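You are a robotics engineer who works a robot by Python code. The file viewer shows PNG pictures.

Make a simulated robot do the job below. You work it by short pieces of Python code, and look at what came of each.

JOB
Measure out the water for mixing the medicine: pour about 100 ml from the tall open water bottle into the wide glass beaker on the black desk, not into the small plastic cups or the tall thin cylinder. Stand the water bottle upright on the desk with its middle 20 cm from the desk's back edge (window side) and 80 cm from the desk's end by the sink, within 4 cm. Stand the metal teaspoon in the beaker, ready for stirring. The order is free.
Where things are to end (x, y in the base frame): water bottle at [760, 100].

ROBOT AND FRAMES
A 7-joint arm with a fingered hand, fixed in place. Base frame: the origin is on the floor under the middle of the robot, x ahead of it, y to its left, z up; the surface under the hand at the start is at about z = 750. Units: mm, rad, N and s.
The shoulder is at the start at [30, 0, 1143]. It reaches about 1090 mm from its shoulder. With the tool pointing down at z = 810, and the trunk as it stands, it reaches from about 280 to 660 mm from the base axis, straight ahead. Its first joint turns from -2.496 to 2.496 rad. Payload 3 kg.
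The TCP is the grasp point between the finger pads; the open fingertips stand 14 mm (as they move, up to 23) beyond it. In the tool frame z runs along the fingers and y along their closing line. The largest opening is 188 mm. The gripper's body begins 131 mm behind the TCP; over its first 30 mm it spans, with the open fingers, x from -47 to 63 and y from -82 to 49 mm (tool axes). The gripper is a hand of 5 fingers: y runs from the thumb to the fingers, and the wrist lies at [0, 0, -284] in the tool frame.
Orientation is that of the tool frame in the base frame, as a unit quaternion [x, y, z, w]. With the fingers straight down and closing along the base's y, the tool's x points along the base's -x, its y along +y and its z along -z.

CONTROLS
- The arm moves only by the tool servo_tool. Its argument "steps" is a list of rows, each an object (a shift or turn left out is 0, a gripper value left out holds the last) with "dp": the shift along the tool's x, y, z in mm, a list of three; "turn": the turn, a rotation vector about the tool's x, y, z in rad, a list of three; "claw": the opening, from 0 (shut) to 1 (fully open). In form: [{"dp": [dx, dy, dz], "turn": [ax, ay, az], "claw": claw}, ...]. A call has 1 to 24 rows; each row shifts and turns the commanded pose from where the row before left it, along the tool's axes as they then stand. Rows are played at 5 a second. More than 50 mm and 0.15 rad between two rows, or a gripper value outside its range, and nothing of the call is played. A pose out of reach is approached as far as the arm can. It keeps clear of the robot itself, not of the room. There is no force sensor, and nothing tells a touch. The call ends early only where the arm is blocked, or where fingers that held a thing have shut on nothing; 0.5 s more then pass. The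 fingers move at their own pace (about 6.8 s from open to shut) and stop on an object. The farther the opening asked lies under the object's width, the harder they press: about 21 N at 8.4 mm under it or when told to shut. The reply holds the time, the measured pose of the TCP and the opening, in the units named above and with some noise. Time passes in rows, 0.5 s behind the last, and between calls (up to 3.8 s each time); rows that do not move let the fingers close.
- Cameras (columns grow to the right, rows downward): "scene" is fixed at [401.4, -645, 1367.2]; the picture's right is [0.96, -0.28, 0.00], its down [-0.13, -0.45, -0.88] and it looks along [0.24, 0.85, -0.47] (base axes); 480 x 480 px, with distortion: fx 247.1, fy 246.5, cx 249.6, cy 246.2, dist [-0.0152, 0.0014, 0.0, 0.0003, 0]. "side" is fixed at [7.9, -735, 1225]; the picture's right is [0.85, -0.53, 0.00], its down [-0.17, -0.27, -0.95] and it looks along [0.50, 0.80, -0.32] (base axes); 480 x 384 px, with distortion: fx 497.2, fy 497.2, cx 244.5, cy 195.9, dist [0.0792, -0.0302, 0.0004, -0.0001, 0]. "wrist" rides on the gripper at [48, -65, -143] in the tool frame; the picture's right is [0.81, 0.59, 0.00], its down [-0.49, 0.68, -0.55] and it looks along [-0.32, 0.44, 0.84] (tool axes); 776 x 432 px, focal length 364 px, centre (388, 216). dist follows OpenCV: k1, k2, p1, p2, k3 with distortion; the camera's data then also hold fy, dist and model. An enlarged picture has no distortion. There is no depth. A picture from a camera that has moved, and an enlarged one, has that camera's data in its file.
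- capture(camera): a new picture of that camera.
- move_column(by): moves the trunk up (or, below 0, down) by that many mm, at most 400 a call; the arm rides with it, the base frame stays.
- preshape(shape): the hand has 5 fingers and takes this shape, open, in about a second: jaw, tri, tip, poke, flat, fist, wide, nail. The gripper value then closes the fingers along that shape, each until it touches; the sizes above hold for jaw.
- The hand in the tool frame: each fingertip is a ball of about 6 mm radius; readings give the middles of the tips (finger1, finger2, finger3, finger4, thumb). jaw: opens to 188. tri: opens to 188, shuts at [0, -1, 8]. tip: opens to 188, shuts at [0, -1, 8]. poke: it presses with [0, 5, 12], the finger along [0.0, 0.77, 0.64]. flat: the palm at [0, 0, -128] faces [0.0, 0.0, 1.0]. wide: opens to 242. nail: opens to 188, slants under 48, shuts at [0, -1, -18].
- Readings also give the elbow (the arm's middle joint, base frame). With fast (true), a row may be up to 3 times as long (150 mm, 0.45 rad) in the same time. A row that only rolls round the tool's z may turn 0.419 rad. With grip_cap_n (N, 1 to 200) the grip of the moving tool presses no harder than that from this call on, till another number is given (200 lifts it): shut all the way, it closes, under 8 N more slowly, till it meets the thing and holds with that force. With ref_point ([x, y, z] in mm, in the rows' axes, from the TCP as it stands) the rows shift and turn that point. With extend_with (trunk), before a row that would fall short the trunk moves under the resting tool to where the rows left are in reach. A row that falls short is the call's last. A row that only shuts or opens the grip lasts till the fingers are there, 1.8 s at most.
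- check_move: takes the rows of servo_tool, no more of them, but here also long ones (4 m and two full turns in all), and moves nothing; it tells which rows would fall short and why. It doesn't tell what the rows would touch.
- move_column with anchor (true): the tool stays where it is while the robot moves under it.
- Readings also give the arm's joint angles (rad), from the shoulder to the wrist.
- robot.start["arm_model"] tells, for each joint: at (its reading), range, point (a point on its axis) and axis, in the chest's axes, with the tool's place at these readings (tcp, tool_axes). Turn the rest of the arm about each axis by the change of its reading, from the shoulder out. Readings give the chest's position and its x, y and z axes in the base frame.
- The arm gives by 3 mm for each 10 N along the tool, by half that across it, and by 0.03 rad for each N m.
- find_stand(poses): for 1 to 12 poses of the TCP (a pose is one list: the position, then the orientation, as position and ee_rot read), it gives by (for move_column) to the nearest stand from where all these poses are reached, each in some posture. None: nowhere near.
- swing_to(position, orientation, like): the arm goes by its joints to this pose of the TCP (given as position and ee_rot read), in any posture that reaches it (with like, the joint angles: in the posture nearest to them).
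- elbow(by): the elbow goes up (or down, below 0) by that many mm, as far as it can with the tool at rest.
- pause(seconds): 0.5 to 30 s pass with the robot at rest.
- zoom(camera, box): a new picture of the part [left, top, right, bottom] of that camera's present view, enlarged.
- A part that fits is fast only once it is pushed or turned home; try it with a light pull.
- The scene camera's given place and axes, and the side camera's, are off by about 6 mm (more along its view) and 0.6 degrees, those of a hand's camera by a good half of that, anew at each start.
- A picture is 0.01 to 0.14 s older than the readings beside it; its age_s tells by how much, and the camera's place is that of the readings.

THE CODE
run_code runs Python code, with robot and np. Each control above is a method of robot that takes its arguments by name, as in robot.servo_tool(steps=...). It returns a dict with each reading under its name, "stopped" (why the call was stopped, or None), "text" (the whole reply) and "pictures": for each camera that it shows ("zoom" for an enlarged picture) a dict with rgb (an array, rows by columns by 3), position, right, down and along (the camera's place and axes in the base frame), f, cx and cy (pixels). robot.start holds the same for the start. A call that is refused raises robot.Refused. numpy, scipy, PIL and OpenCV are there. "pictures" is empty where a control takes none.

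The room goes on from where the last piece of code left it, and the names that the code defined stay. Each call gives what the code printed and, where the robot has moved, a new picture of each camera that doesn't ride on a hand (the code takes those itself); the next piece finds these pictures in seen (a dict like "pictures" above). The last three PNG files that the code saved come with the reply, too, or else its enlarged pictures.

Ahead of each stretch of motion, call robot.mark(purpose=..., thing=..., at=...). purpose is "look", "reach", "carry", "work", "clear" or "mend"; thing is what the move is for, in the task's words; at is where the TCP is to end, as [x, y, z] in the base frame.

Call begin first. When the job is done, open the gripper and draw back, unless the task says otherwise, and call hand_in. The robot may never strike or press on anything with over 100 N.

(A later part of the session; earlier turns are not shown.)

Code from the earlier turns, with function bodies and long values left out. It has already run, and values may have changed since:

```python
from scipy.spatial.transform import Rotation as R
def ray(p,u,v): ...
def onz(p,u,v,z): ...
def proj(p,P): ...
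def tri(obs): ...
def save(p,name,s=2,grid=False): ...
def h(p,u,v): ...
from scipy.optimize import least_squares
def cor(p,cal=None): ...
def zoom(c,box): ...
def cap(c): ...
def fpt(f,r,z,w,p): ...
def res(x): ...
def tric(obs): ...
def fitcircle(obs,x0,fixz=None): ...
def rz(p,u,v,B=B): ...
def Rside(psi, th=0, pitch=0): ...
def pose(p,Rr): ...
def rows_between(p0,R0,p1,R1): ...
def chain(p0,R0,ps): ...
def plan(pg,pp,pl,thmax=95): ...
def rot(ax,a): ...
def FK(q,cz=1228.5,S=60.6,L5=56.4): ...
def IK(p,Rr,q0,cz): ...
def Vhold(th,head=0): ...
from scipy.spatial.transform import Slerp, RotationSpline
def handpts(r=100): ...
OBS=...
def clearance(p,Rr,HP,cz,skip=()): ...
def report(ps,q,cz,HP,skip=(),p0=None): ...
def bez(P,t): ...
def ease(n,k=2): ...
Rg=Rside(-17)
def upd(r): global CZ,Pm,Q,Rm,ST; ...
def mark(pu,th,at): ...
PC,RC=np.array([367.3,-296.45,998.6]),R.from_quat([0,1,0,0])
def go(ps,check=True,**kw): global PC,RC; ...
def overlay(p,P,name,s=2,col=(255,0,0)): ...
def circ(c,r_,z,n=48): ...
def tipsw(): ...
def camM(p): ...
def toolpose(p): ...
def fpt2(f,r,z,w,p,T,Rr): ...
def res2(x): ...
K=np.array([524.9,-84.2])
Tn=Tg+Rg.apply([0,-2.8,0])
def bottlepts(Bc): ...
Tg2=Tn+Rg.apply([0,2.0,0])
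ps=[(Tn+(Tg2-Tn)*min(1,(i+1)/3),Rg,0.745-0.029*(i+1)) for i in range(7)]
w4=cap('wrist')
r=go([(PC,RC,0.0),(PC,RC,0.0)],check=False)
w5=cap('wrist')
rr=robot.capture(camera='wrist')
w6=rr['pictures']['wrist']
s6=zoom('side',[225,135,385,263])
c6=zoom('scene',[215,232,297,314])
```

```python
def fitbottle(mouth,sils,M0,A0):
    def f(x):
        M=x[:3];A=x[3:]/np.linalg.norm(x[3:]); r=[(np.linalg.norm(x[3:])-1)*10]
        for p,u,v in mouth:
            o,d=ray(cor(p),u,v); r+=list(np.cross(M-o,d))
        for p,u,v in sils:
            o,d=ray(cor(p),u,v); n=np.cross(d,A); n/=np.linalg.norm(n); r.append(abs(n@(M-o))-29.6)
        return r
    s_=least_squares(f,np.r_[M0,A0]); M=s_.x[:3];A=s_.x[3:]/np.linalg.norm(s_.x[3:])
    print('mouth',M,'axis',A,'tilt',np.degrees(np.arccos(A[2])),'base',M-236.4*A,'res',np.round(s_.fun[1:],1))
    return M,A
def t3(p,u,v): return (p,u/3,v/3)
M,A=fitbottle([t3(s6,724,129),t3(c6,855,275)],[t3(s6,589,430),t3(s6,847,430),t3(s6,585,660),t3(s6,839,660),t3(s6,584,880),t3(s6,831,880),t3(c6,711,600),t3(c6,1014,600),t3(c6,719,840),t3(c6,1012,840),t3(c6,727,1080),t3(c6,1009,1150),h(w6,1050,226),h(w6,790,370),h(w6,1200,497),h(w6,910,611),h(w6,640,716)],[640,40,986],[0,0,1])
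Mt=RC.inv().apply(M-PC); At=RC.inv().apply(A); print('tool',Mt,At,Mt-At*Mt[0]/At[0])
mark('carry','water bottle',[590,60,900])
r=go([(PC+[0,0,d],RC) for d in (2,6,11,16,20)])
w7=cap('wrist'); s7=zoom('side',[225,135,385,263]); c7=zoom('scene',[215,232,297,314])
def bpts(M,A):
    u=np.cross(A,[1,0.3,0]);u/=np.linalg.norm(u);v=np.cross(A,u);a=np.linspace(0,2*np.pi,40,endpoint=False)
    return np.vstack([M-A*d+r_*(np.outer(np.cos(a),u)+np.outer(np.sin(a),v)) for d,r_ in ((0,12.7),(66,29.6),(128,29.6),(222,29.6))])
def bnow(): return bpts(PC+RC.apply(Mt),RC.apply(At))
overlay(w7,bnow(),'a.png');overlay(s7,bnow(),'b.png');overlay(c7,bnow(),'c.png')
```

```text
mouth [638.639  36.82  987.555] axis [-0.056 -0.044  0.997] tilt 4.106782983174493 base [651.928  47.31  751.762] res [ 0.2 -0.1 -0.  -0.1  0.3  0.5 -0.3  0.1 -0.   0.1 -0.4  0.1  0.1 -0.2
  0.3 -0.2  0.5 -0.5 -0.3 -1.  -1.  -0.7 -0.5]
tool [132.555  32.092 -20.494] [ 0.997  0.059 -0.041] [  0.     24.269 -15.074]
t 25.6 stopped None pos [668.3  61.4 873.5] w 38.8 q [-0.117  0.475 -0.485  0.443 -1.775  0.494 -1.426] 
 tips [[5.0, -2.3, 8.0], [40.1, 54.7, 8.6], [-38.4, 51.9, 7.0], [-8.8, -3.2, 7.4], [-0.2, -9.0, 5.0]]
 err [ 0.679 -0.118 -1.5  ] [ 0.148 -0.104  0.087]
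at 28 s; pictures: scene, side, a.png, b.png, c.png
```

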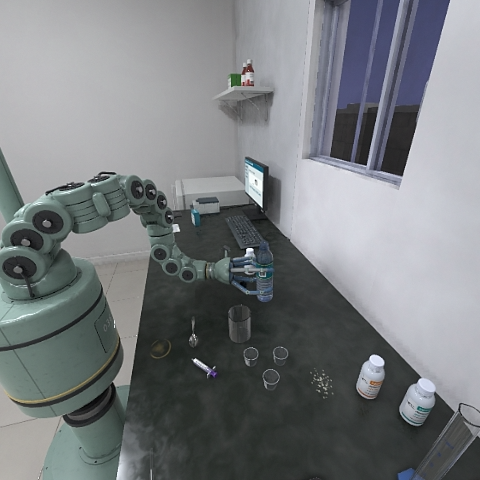

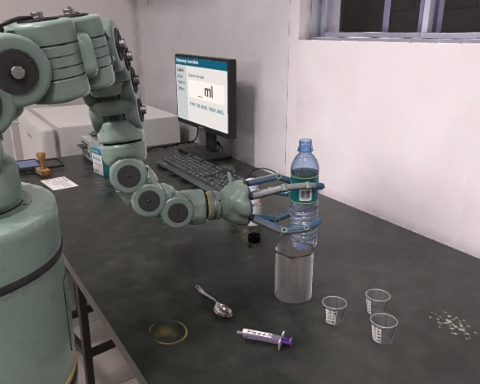

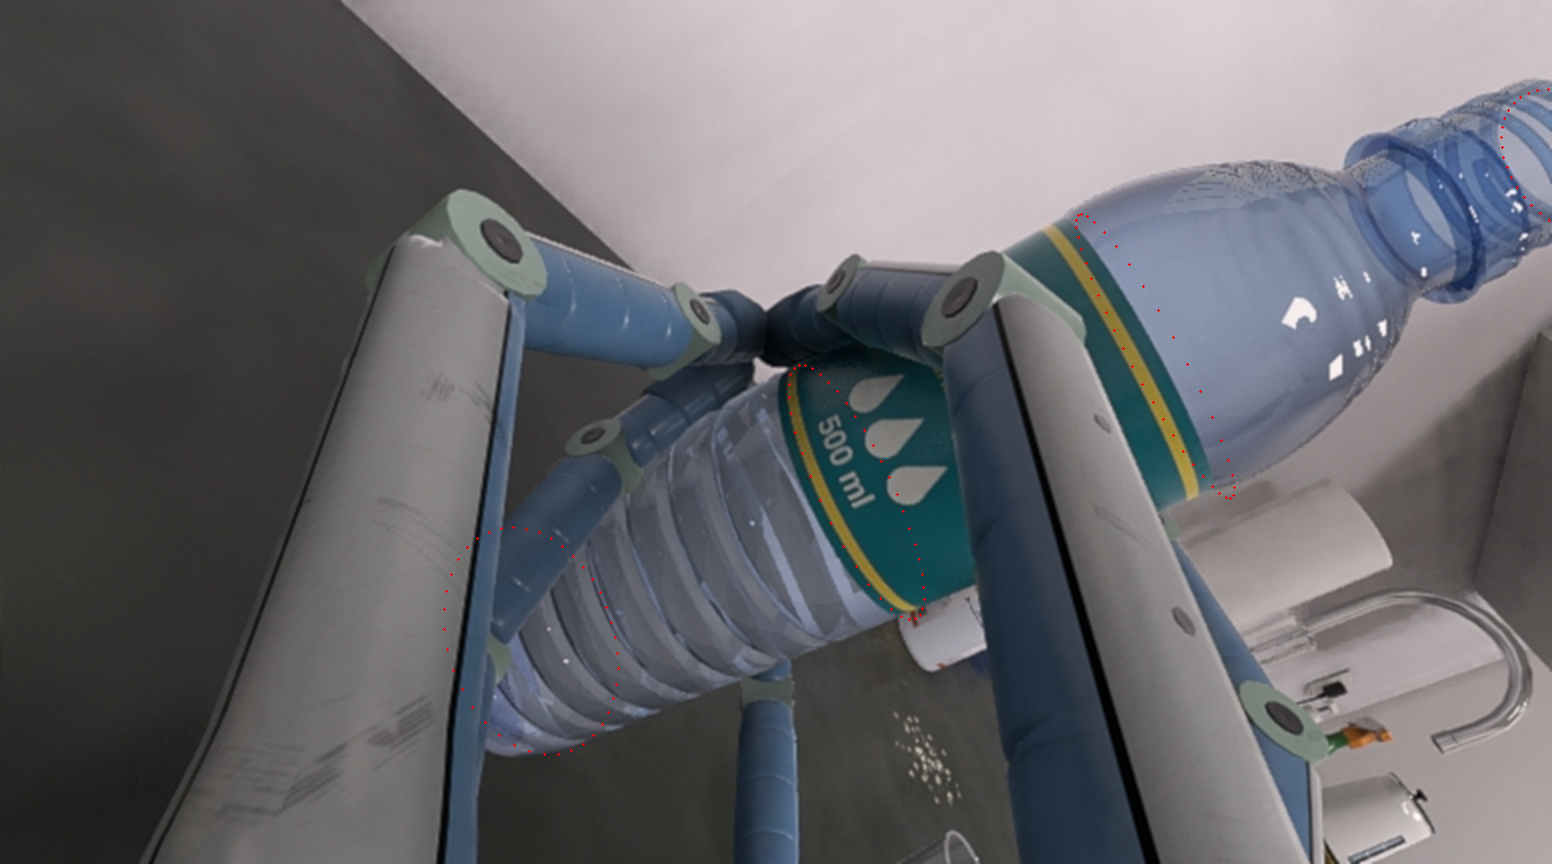

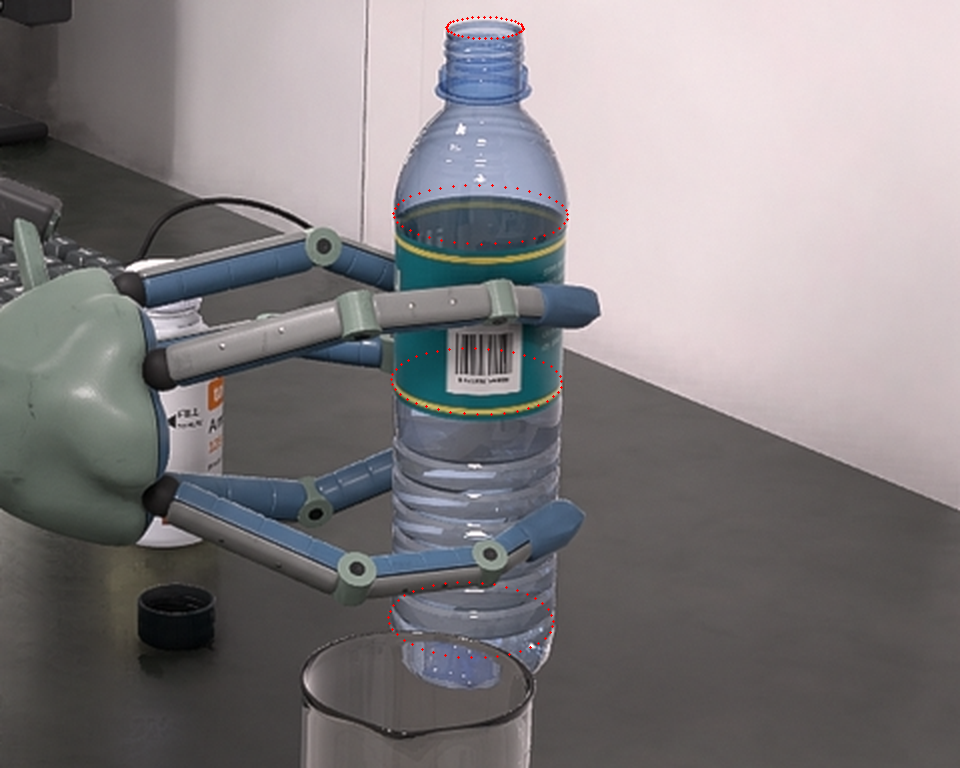

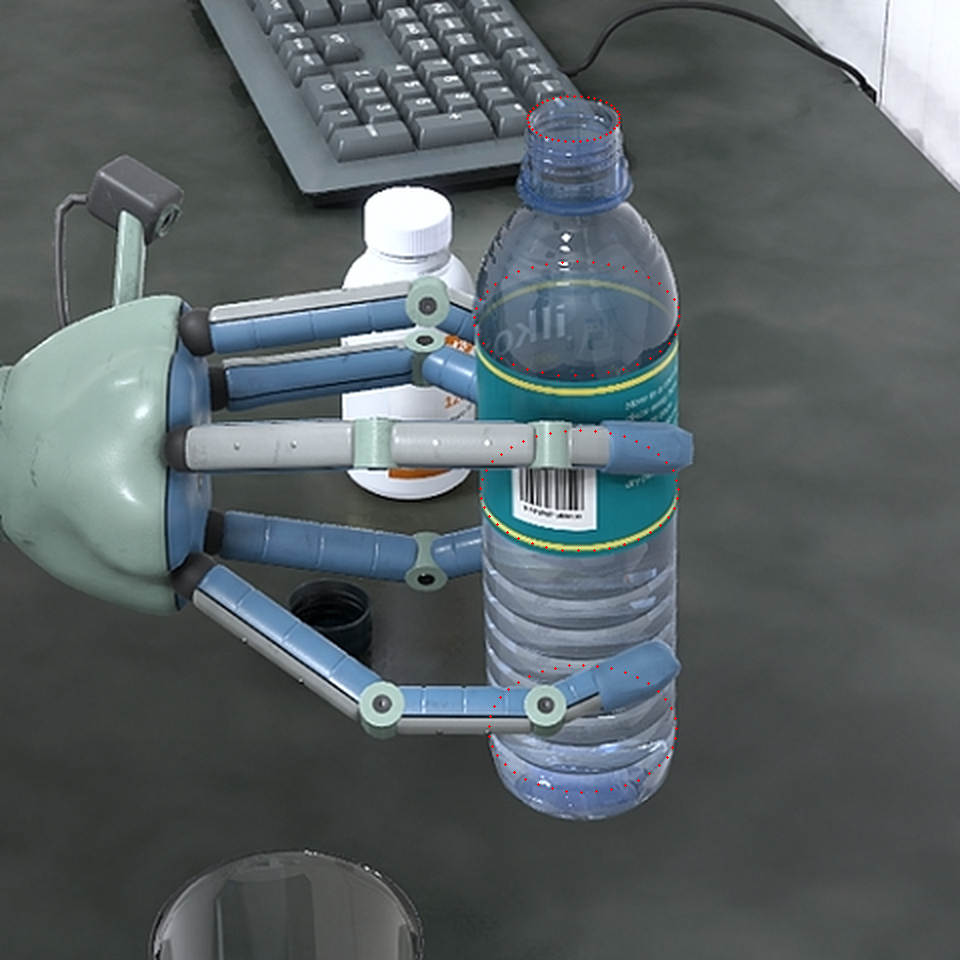

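```python
PSI=-18
def pourpose(th,zl,back=12,psi=None):
    psi=PSI if psi is None else psi
    roll=np.degrees(np.arccos(np.cos(np.radians(th))/np.hypot(At[0],At[1]))-np.arctan2(At[1],At[0]))
    Rr=Rside(psi,roll); A=Rr.apply(At); d=np.r_[A[:2],0]/np.linalg.norm(A[:2])
    dn=np.array([0,0,-1.])+A*A[2]; dn/=np.linalg.norm(dn)
    return np.r_[K,zl]-back*d-11*dn-Rr.apply(Mt),Rr
def bottleHP():
    u=np.cross(At,[0,0,1]);u/=np.linalg.norm(u);v=np.cross(At,u);a=np.linspace(0,2*np.pi,24,endpoint=False)
    P=np.vstack([Mt-At*d+r_*(np.outer(np.cos(a),u)+np.outer(np.sin(a),v)) for d,r_ in ((0,13),(10,14),(19,16.5),(26,13),(31,17.5),(35,20.5),(40,23.5),(50,27.5),(64,29.8),(100,29.8),(160,29.8),(226,29.8),(236,24))])
    return np.c_[P,np.zeros(len(P))]
Pe,Re=pourpose(62,917,14)
sl=Slerp([0,1],R.concatenate([RC,Re]))
ps=[(bez([PC,PC+[-10,0,25],Pe+[15,8,15],Pe],t),sl(min(1,t**1.2))) for t in ease(18,3)]
HP=np.vstack([handpts([6,68,65,10,10]),bottleHP()])
report(ps,Q,CZ,HP,skip=('bottle',),p0=(PC,RC))
print()
report([pourpose(*a) for a in ((70,888),(76,869),(80,866),(84,864),(88,863))],Q,CZ,HP,skip=('bottle',))
mark('carry','water bottle',Pe)
r=go(ps)
w8=cap('wrist'); s8=zoom('side',[195,165,375,309]); c8=zoom('scene',[195,255,290,350])
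overlay(w8,bnow(),'a.png');overlay(s8,bnow(),'b.png',3);overlay(c8,bnow(),'c.png',3)
```

```text
[667.  62. 876.] 1 0.01 [-0.13  0.47 -0.48  0.45 -1.78  0.49 -1.4 ] 0.0 [('desk', 20), ('cap', 66), ('beaker', 79)]
[666.  61. 879.] 3 0.02 [-0.15  0.47 -0.48  0.45 -1.77  0.49 -1.37] 0.0 [('desk', 22), ('cap', 68), ('beaker', 79)]
[663.  61. 882.] 4 0.04 [-0.16  0.46 -0.47  0.46 -1.76  0.49 -1.31] 0.0 [('desk', 24), ('cap', 70), ('beaker', 80)]
[659.  61. 886.] 5 0.05 [-0.19  0.46 -0.47  0.47 -1.75  0.48 -1.24] 0.0 [('desk', 26), ('cap', 72), ('beaker', 80)]
[654.  61. 889.] 5 0.06 [-0.21  0.46 -0.47  0.47 -1.73  0.48 -1.16] 0.0 [('desk', 28), ('cap', 69), ('beaker', 81)]
[649.  61. 891.] 6 0.06 [-0.23  0.45 -0.47  0.48 -1.71  0.48 -1.08] 0.0 [('desk', 29), ('cap', 64), ('beaker', 83)]
[643.  60. 893.] 6 0.06 [-0.26  0.45 -0.47  0.49 -1.7   0.48 -0.99] 0.0 [('desk', 30), ('cap', 59), ('beaker', 84)]
[637.  60. 894.] 6 0.07 [-0.28  0.45 -0.47  0.49 -1.68  0.47 -0.91] 0.0 [('desk', 31), ('cap', 55), ('beaker', 83)]
[631.  59. 895.] 6 0.07 [-0.3   0.45 -0.47  0.5  -1.66  0.47 -0.82] 0.0 [('desk', 32), ('cap', 51), ('beaker', 78)]
[625.  59. 895.] 6 0.07 [-0.33  0.45 -0.47  0.51 -1.64  0.47 -0.72] 0.0 [('desk', 33), ('cap', 49), ('beaker', 73)]
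[619.  58. 895.] 6 0.07 [-0.35  0.45 -0.46  0.51 -1.63  0.47 -0.63] 0.0 [('desk', 34), ('cap', 46), ('beaker', 68)]
[613.  57. 894.] 6 0.07 [-0.37  0.45 -0.46  0.52 -1.61  0.47 -0.54] 0.0 [('desk', 35), ('cap', 45), ('beaker', 63)]
[607.  56. 893.] 6 0.07 [-0.39  0.46 -0.46  0.52 -1.6   0.47 -0.45] 0.0 [('desk', 36), ('cap', 43), ('beaker', 58)]
[602.  55. 892.] 6 0.08 [-0.4   0.46 -0.46  0.52 -1.59  0.47 -0.35] 0.0 [('desk', 38), ('cap', 41), ('beaker', 54)]
[598.  53. 889.] 5 0.08 [-0.41  0.46 -0.46  0.53 -1.58  0.47 -0.26] 0.0 [('cap', 39), ('desk', 40), ('beaker', 48)]
[594.  52. 887.] 4 0.07 [-0.42  0.47 -0.45  0.53 -1.57  0.47 -0.18] 0.0 [('cap', 37), ('beaker', 40), ('desk', 42)]
[592.  51. 886.] 3 0.05 [-0.43  0.47 -0.45  0.53 -1.57  0.47 -0.13] 0.0 [('beaker', 35), ('cap', 36), ('desk', 43)]
[591.  51. 885.] 1 0.02 [-0.43  0.47 -0.45  0.53 -1.57  0.48 -0.11] 0.0 [('beaker', 33), ('cap', 36), ('desk', 43)]

[591.  52. 875.]  [-0.29  0.48 -0.59  0.51 -1.43  0.46 -0.04] 0.1 [('beaker', 16), ('cap', 31), ('desk', 42)]
[592.  53. 871.] 5 0.10 [-0.29  0.48 -0.57  0.5  -1.45  0.47  0.06] 0.0 [('beaker', 6), ('cap', 32), ('desk', 45)]
[591.  52. 877.] 7 0.07 [-0.33  0.47 -0.56  0.51 -1.46  0.46  0.15] 0.0 [('beaker', 7), ('cap', 43), ('desk', 54)]
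[591.  51. 885.] 8 0.07 [-0.36  0.47 -0.55  0.52 -1.46  0.45  0.24] 0.0 [('beaker', 8), ('cap', 55), ('desk', 64)]
[590.  49. 894.] 9 0.07 [-0.39  0.46 -0.54  0.53 -1.47  0.44  0.34] 0.0 [('beaker', 9), ('cap', 70), ('desk', 75)]
t 32.7 stopped None pos [591.   50.  882.8] w 38.1 q [-0.386  0.469 -0.506  0.524 -1.497  0.463 -0.131] 
 tips [[3.5, -1.1, 7.8], [39.8, 53.5, 8.6], [-38.4, 51.9, 7.0], [-7.3, -2.3, 8.1], [-0.2, -9.0, 5.0]]
 err [-0.278 -0.905 -2.235] [-0.049 -0.096 -0.435]
at 35 s; pictures: scene, side, a.png, b.png, c.png
```

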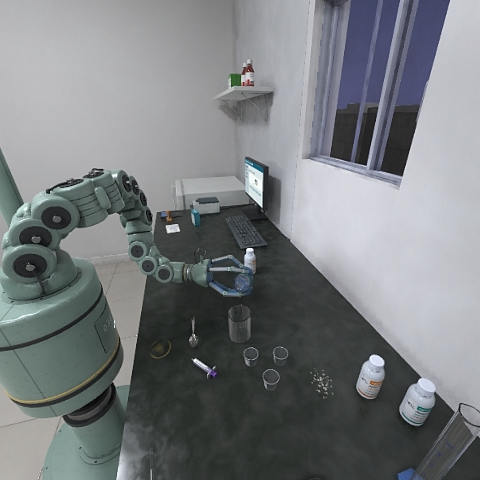

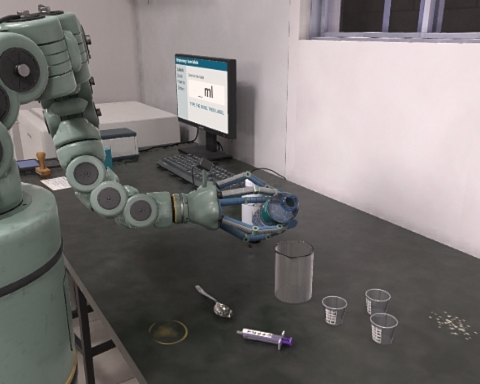

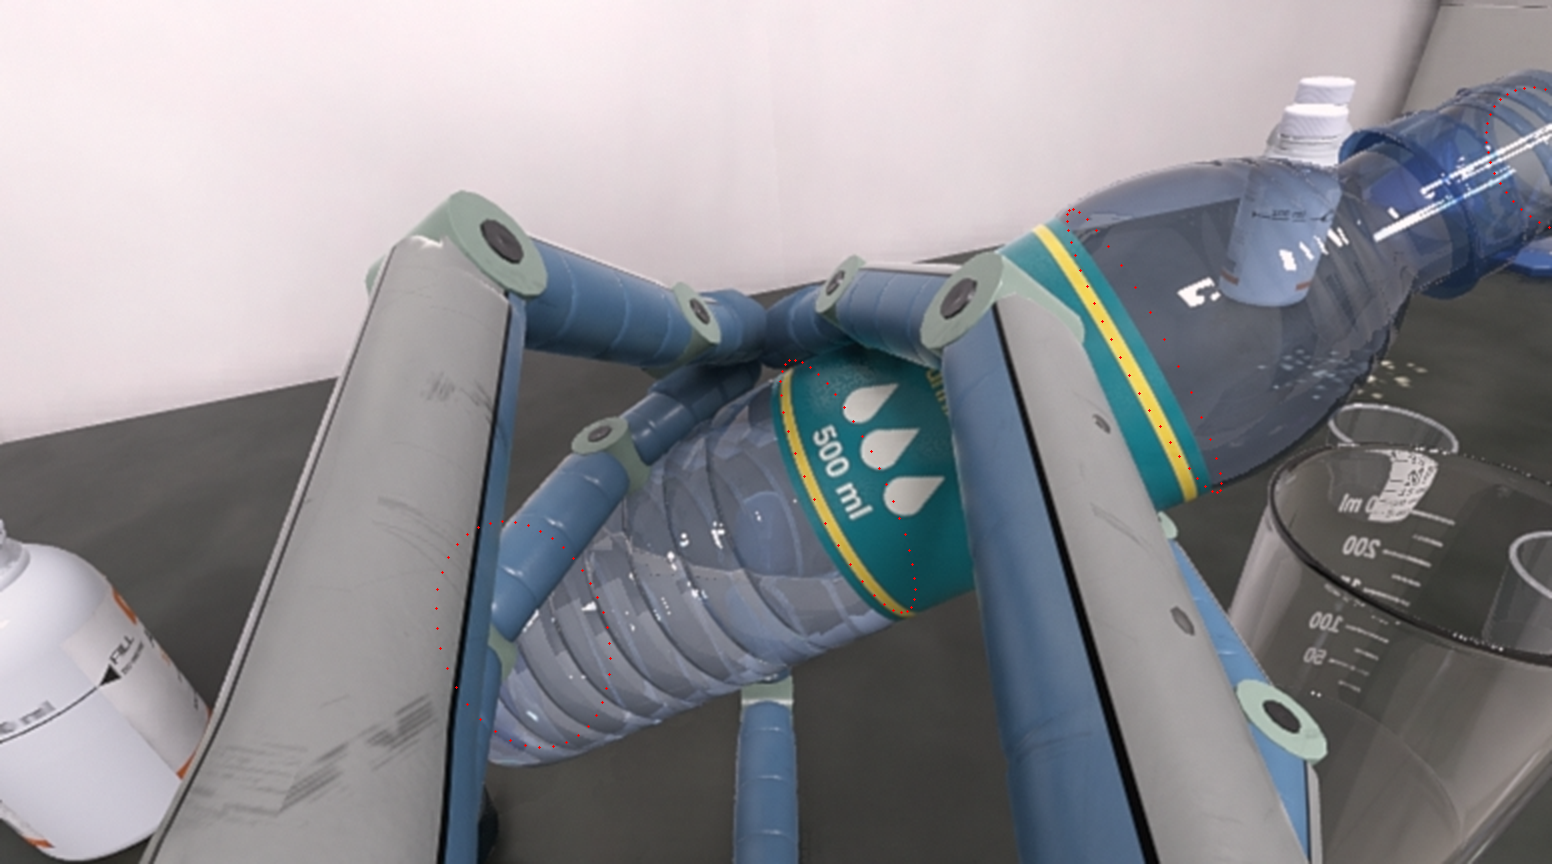

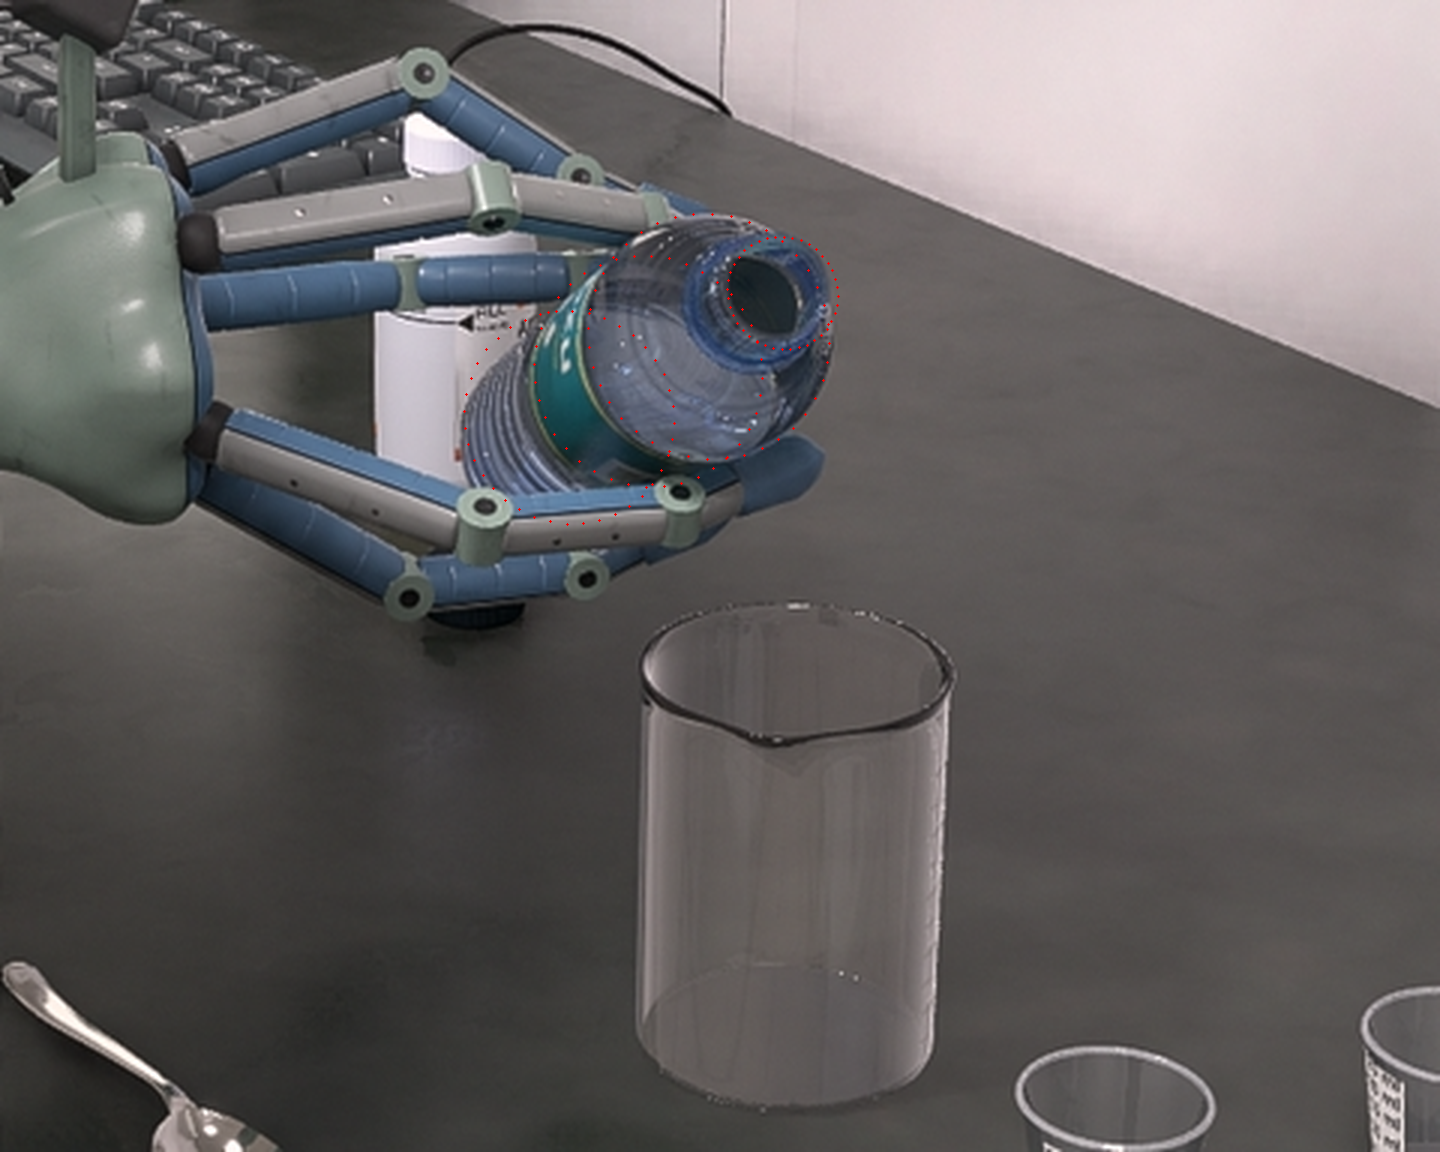

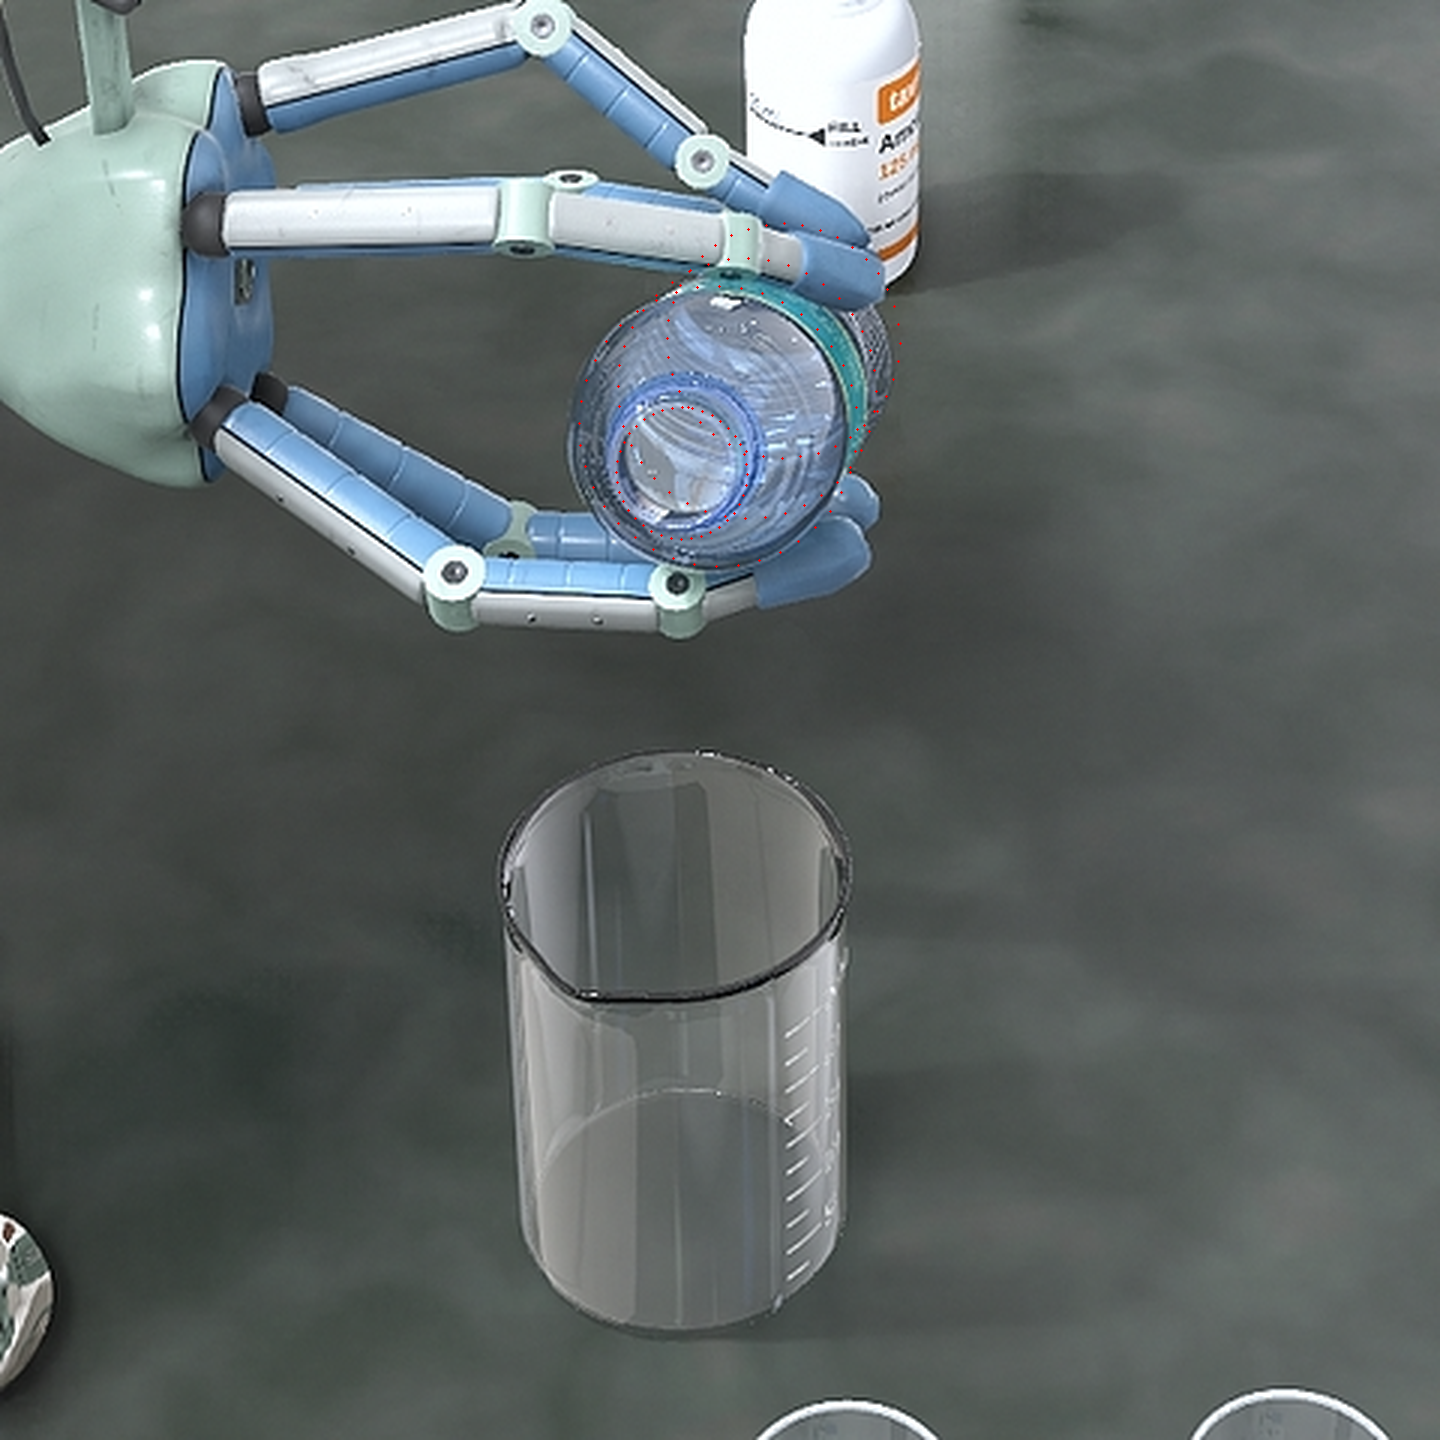

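```python
wg=zoom('wrist',[600,215,776,365]); wl=zoom('wrist',[230,170,490,390]); cg=zoom('scene',[200,275,280,355])
save(wg,'a.png');save(wl,'b.png')
def crop(p,box,name,s,gain=None):
    a=p['rgb'][box[1]:box[3],box[0]:box[2]].astype(float)
    if gain: a=np.clip((a-np.percentile(a,2))*gain,0,255)
    save(a.astype(np.uint8),name,s)
crop(cg,[150,170,330,420],'c.png',6)
```

```text
at 38 s; pictures: a.png, b.png, c.png
```

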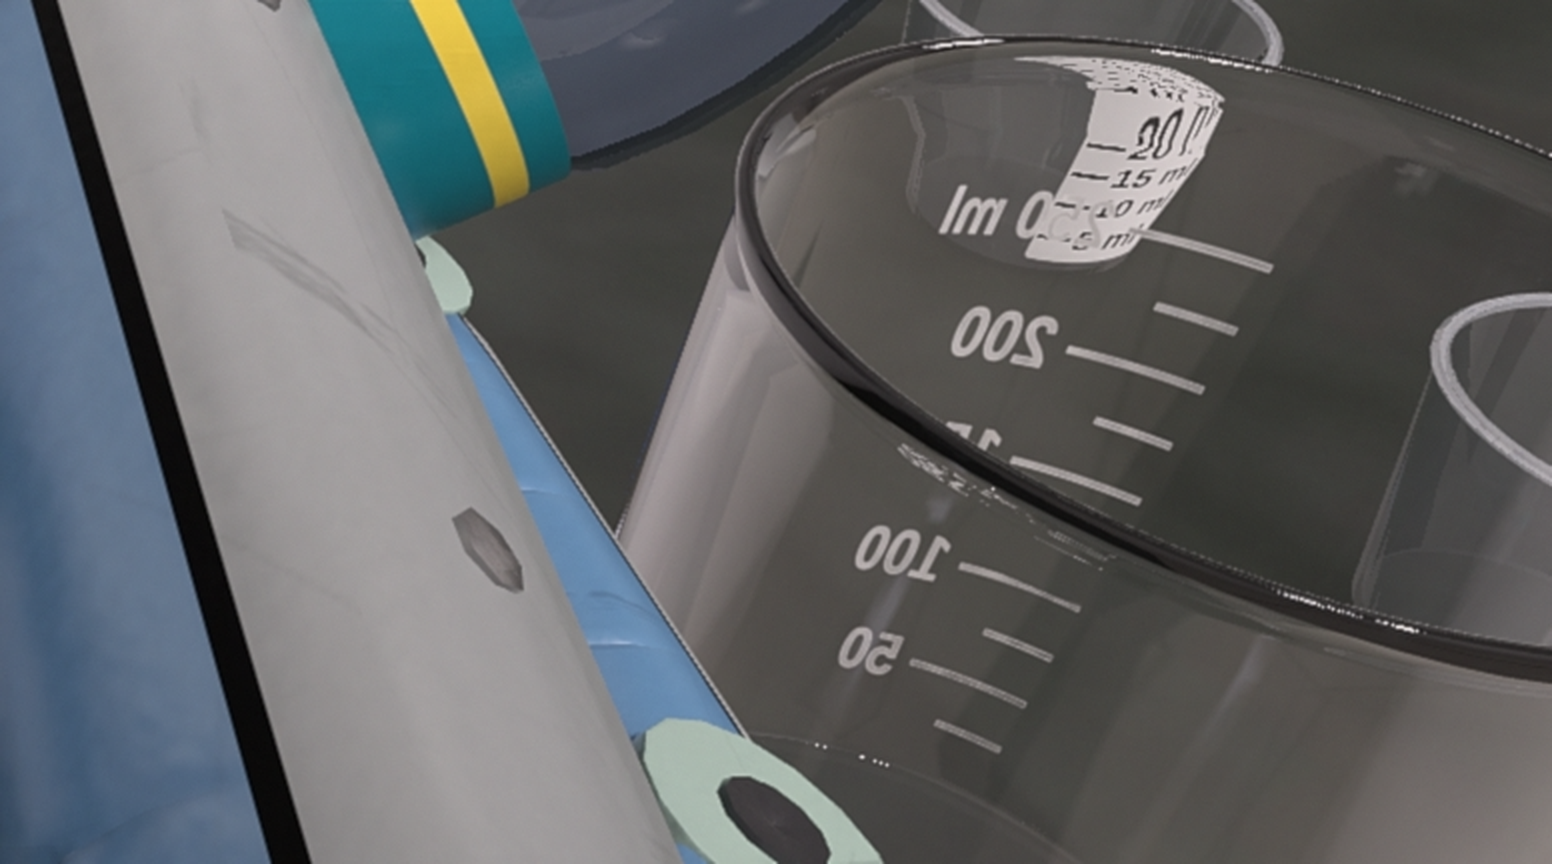

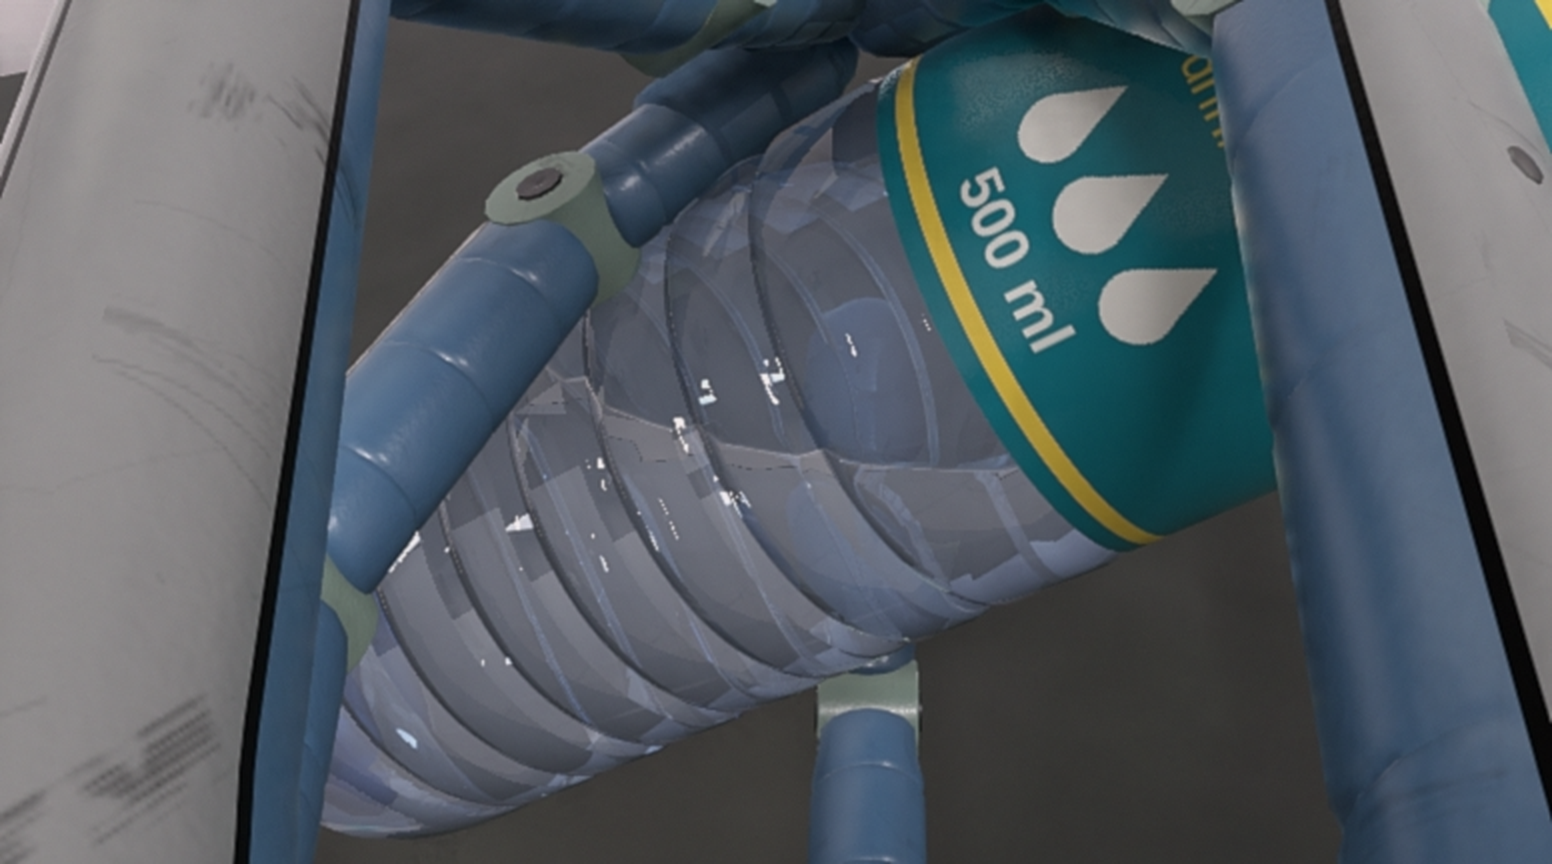

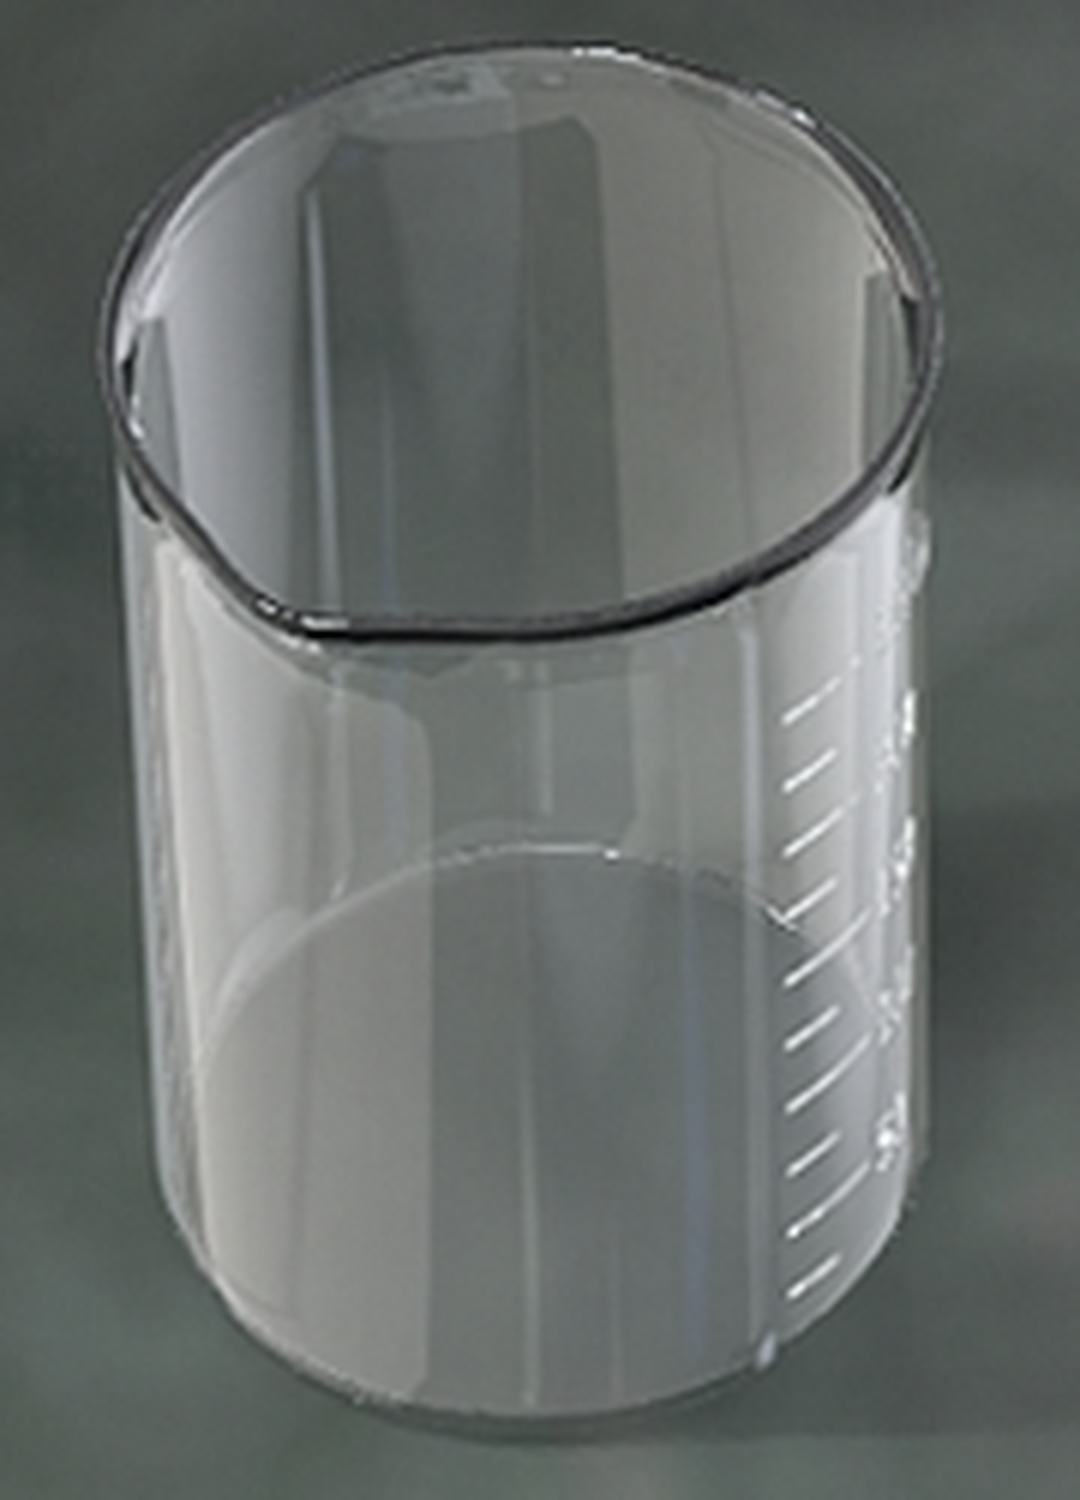

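```python
def cgp(u,v): return (cg,150+u/6,170+v/6)
for ml,a,b in [(25,(1000,750),(790,1297)),(50,(1025,705),(790,1236)),(75,(1052,658),(789,1174)),(100,(1079,608),(788,1111)),(150,(1140,501),(786,983)),(200,(1203,389),(784,855)),(250,(1272,269),(782,723))]:
    print(ml,*tric([h(wg,*a),cgp(*b)]))
def oncyl(p,u,v,M,A,r_,far=False):
    o,d=ray(cor(p),u,v); oo=(o-M)-A*((o-M)@A); dd=d-A*(d@A)
    a,b,c=dd@dd,2*oo@dd,oo@oo-r_*r_; D=b*b-4*a*c
    t=(-b+(1 if far else -1)*np.sqrt(max(D,0)))/(2*a); return o+t*d
M8,A8=fitbottle([t3(s8,778,292),t3(c8,680,467)],[h(w8,1038,226),h(w8,783,372),h(w8,1196,498),h(w8,910,617),h(w8,640,724),t3(s8,500,361),t3(s8,590,272)],PC+RC.apply(Mt),RC.apply(At))
print(PC+RC.apply(Mt),RC.apply(At))
zs=[oncyl(*h(wl,u,v),M8,A8,29)[2] for u,v in [(1000,470),(900,468),(830,460),(720,440),(640,418),(570,378)]]; print(zs)
th=np.degrees(np.arccos(A8[2])); lipz=M8[2]-10.8*np.sin(np.radians(th)); print(th,Vhold(th,np.mean(zs)-lipz))
```

```text
25 [ 538.757 -116.109  759.486] [0.3, 0.3]
50 [ 538.809 -116.142  766.834] [0.3, 0.3]
75 [ 538.785 -116.194  774.293] [0.3, 0.3]
100 [ 538.821 -116.227  781.805] [0.4, 0.4]
150 [ 538.797 -116.492  797.057] [0.6, 0.6]
200 [ 538.792 -116.613  811.868] [0.7, 0.7]
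250 [ 538.735 -116.616  826.687] [0.8, 0.8]
mouth [532.106 -63.553 926.836] axis [-0.316 -0.811  0.493] tilt 60.476910353253 base [606.717 128.144 810.344] res [-0.5  0.3 -0.1 -0.5  0.2  0.1  0.6  0.1 -0.7  0.3  0.3 -0.6  1.1]
[531.658 -66.267 926.712] [-0.311 -0.826  0.469]
[np.float64(865.0786941672033), np.float64(864.7707433924875), np.float64(864.8686225105849), np.float64(864.9247486520798), np.float64(864.799724087744), np.float64(865.113287107385)]
60.476910353253 280.387
at 38 s; pictures: none, as the robot has not moved
```

```python
Mt0,At0=Mt.copy(),At.copy()
Mt=RC.inv().apply(M8-PC); At=RC.inv().apply(A8); print(Mt,At)
th0=60.5; z0=lipz
ps=[pourpose(th0+(82-th0)*t,z0+(867-z0)*t,17.0+(8-17.0)*t) for t in ease(14,3)]
HP=np.vstack([handpts([6,68,65,10,10]),bottleHP()])
OBS['beaker']=(K[0],K[1],36,845.5)
report(ps,Q,CZ,HP,skip=('bottle',),p0=(PC,RC))
mark('work','pour water from the water bottle into the glass beaker',pourpose(88,865,8)[0])
r=go(ps)
def look():
    global w9,s9,c9
    w9=cap('wrist'); s9=zoom('side',[225,195,365,307]); c9=zoom('scene',[200,268,280,348])
look()
overlay(w9,bnow(),'a.png');overlay(s9,bnow(),'b.png',3);overlay(c9,bnow(),'c.png',3)
```

```text
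[130.298  30.57  -20.906] [ 0.998  0.032 -0.05 ]
[592.  51. 885.] 1 0.01 [-0.39  0.47 -0.5   0.53 -1.52  0.46 -0.11] 0.0 [('cap', 33), ('beaker', 36), ('desk', 39)]
[592.  51. 885.] 0 0.02 [-0.4   0.47 -0.49  0.53 -1.52  0.46 -0.09] 0.0 [('cap', 33), ('beaker', 35), ('desk', 40)]
[592.  51. 885.] 0 0.03 [-0.4   0.47 -0.48  0.53 -1.53  0.47 -0.06] 0.0 [('beaker', 32), ('cap', 33), ('desk', 42)]
[592.  51. 885.] 0 0.03 [-0.41  0.47 -0.48  0.53 -1.54  0.47 -0.03] 0.0 [('beaker', 30), ('cap', 34), ('desk', 44)]
[592.  51. 885.] 0 0.03 [-0.41  0.47 -0.47  0.53 -1.54  0.47  0.01] 0.0 [('beaker', 28), ('cap', 35), ('desk', 46)]
[592.  51. 885.] 0 0.03 [-0.42  0.47 -0.47  0.53 -1.55  0.47  0.04] 0.0 [('beaker', 26), ('cap', 37), ('desk', 48)]
[592.  51. 885.] 0 0.03 [-0.42  0.47 -0.46  0.53 -1.55  0.47  0.08] 0.0 [('beaker', 24), ('cap', 39), ('desk', 51)]
[591.  50. 885.] 1 0.03 [-0.42  0.47 -0.46  0.53 -1.56  0.47  0.12] 0.0 [('beaker', 21), ('cap', 41), ('desk', 53)]
[591.  49. 886.] 1 0.03 [-0.43  0.47 -0.46  0.53 -1.56  0.47  0.15] 0.0 [('beaker', 19), ('cap', 43), ('desk', 56)]
[591.  48. 886.] 1 0.03 [-0.43  0.47 -0.45  0.53 -1.56  0.47  0.19] 0.0 [('beaker', 16), ('cap', 45), ('desk', 58)]
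[590.  47. 886.] 1 0.03 [-0.43  0.47 -0.45  0.53 -1.57  0.47  0.23] 0.0 [('beaker', 14), ('cap', 48), ('desk', 61)]
[590.  46. 886.] 1 0.03 [-0.43  0.47 -0.45  0.53 -1.57  0.48  0.26] 0.0 [('beaker', 12), ('cap', 50), ('desk', 63)]
[590.  46. 886.] 1 0.02 [-0.43  0.47 -0.45  0.54 -1.57  0.48  0.28] 0.0 [('beaker', 10), ('cap', 51), ('desk', 64)]
[589.  45. 886.] 0 0.01 [-0.44  0.47 -0.44  0.54 -1.58  0.48  0.29] 0.0 [('beaker', 9), ('cap', 52), ('desk', 64)]
t 41.9 stopped None pos [588.6  46.2 886.3] w 30.5 q [-0.394  0.469 -0.501  0.532 -1.513  0.463  0.286] 
 tips [[2.7, -0.9, 6.7], [31.2, 44.4, 7.3], [-34.2, 46.8, 7.3], [-4.7, -2.0, 5.7], [0.6, -5.7, 5.3]]
 err [-0.865  0.887  0.577] [0.213 0.041 0.088]
at 44 s; pictures: scene, side, a.png, b.png, c.png
```

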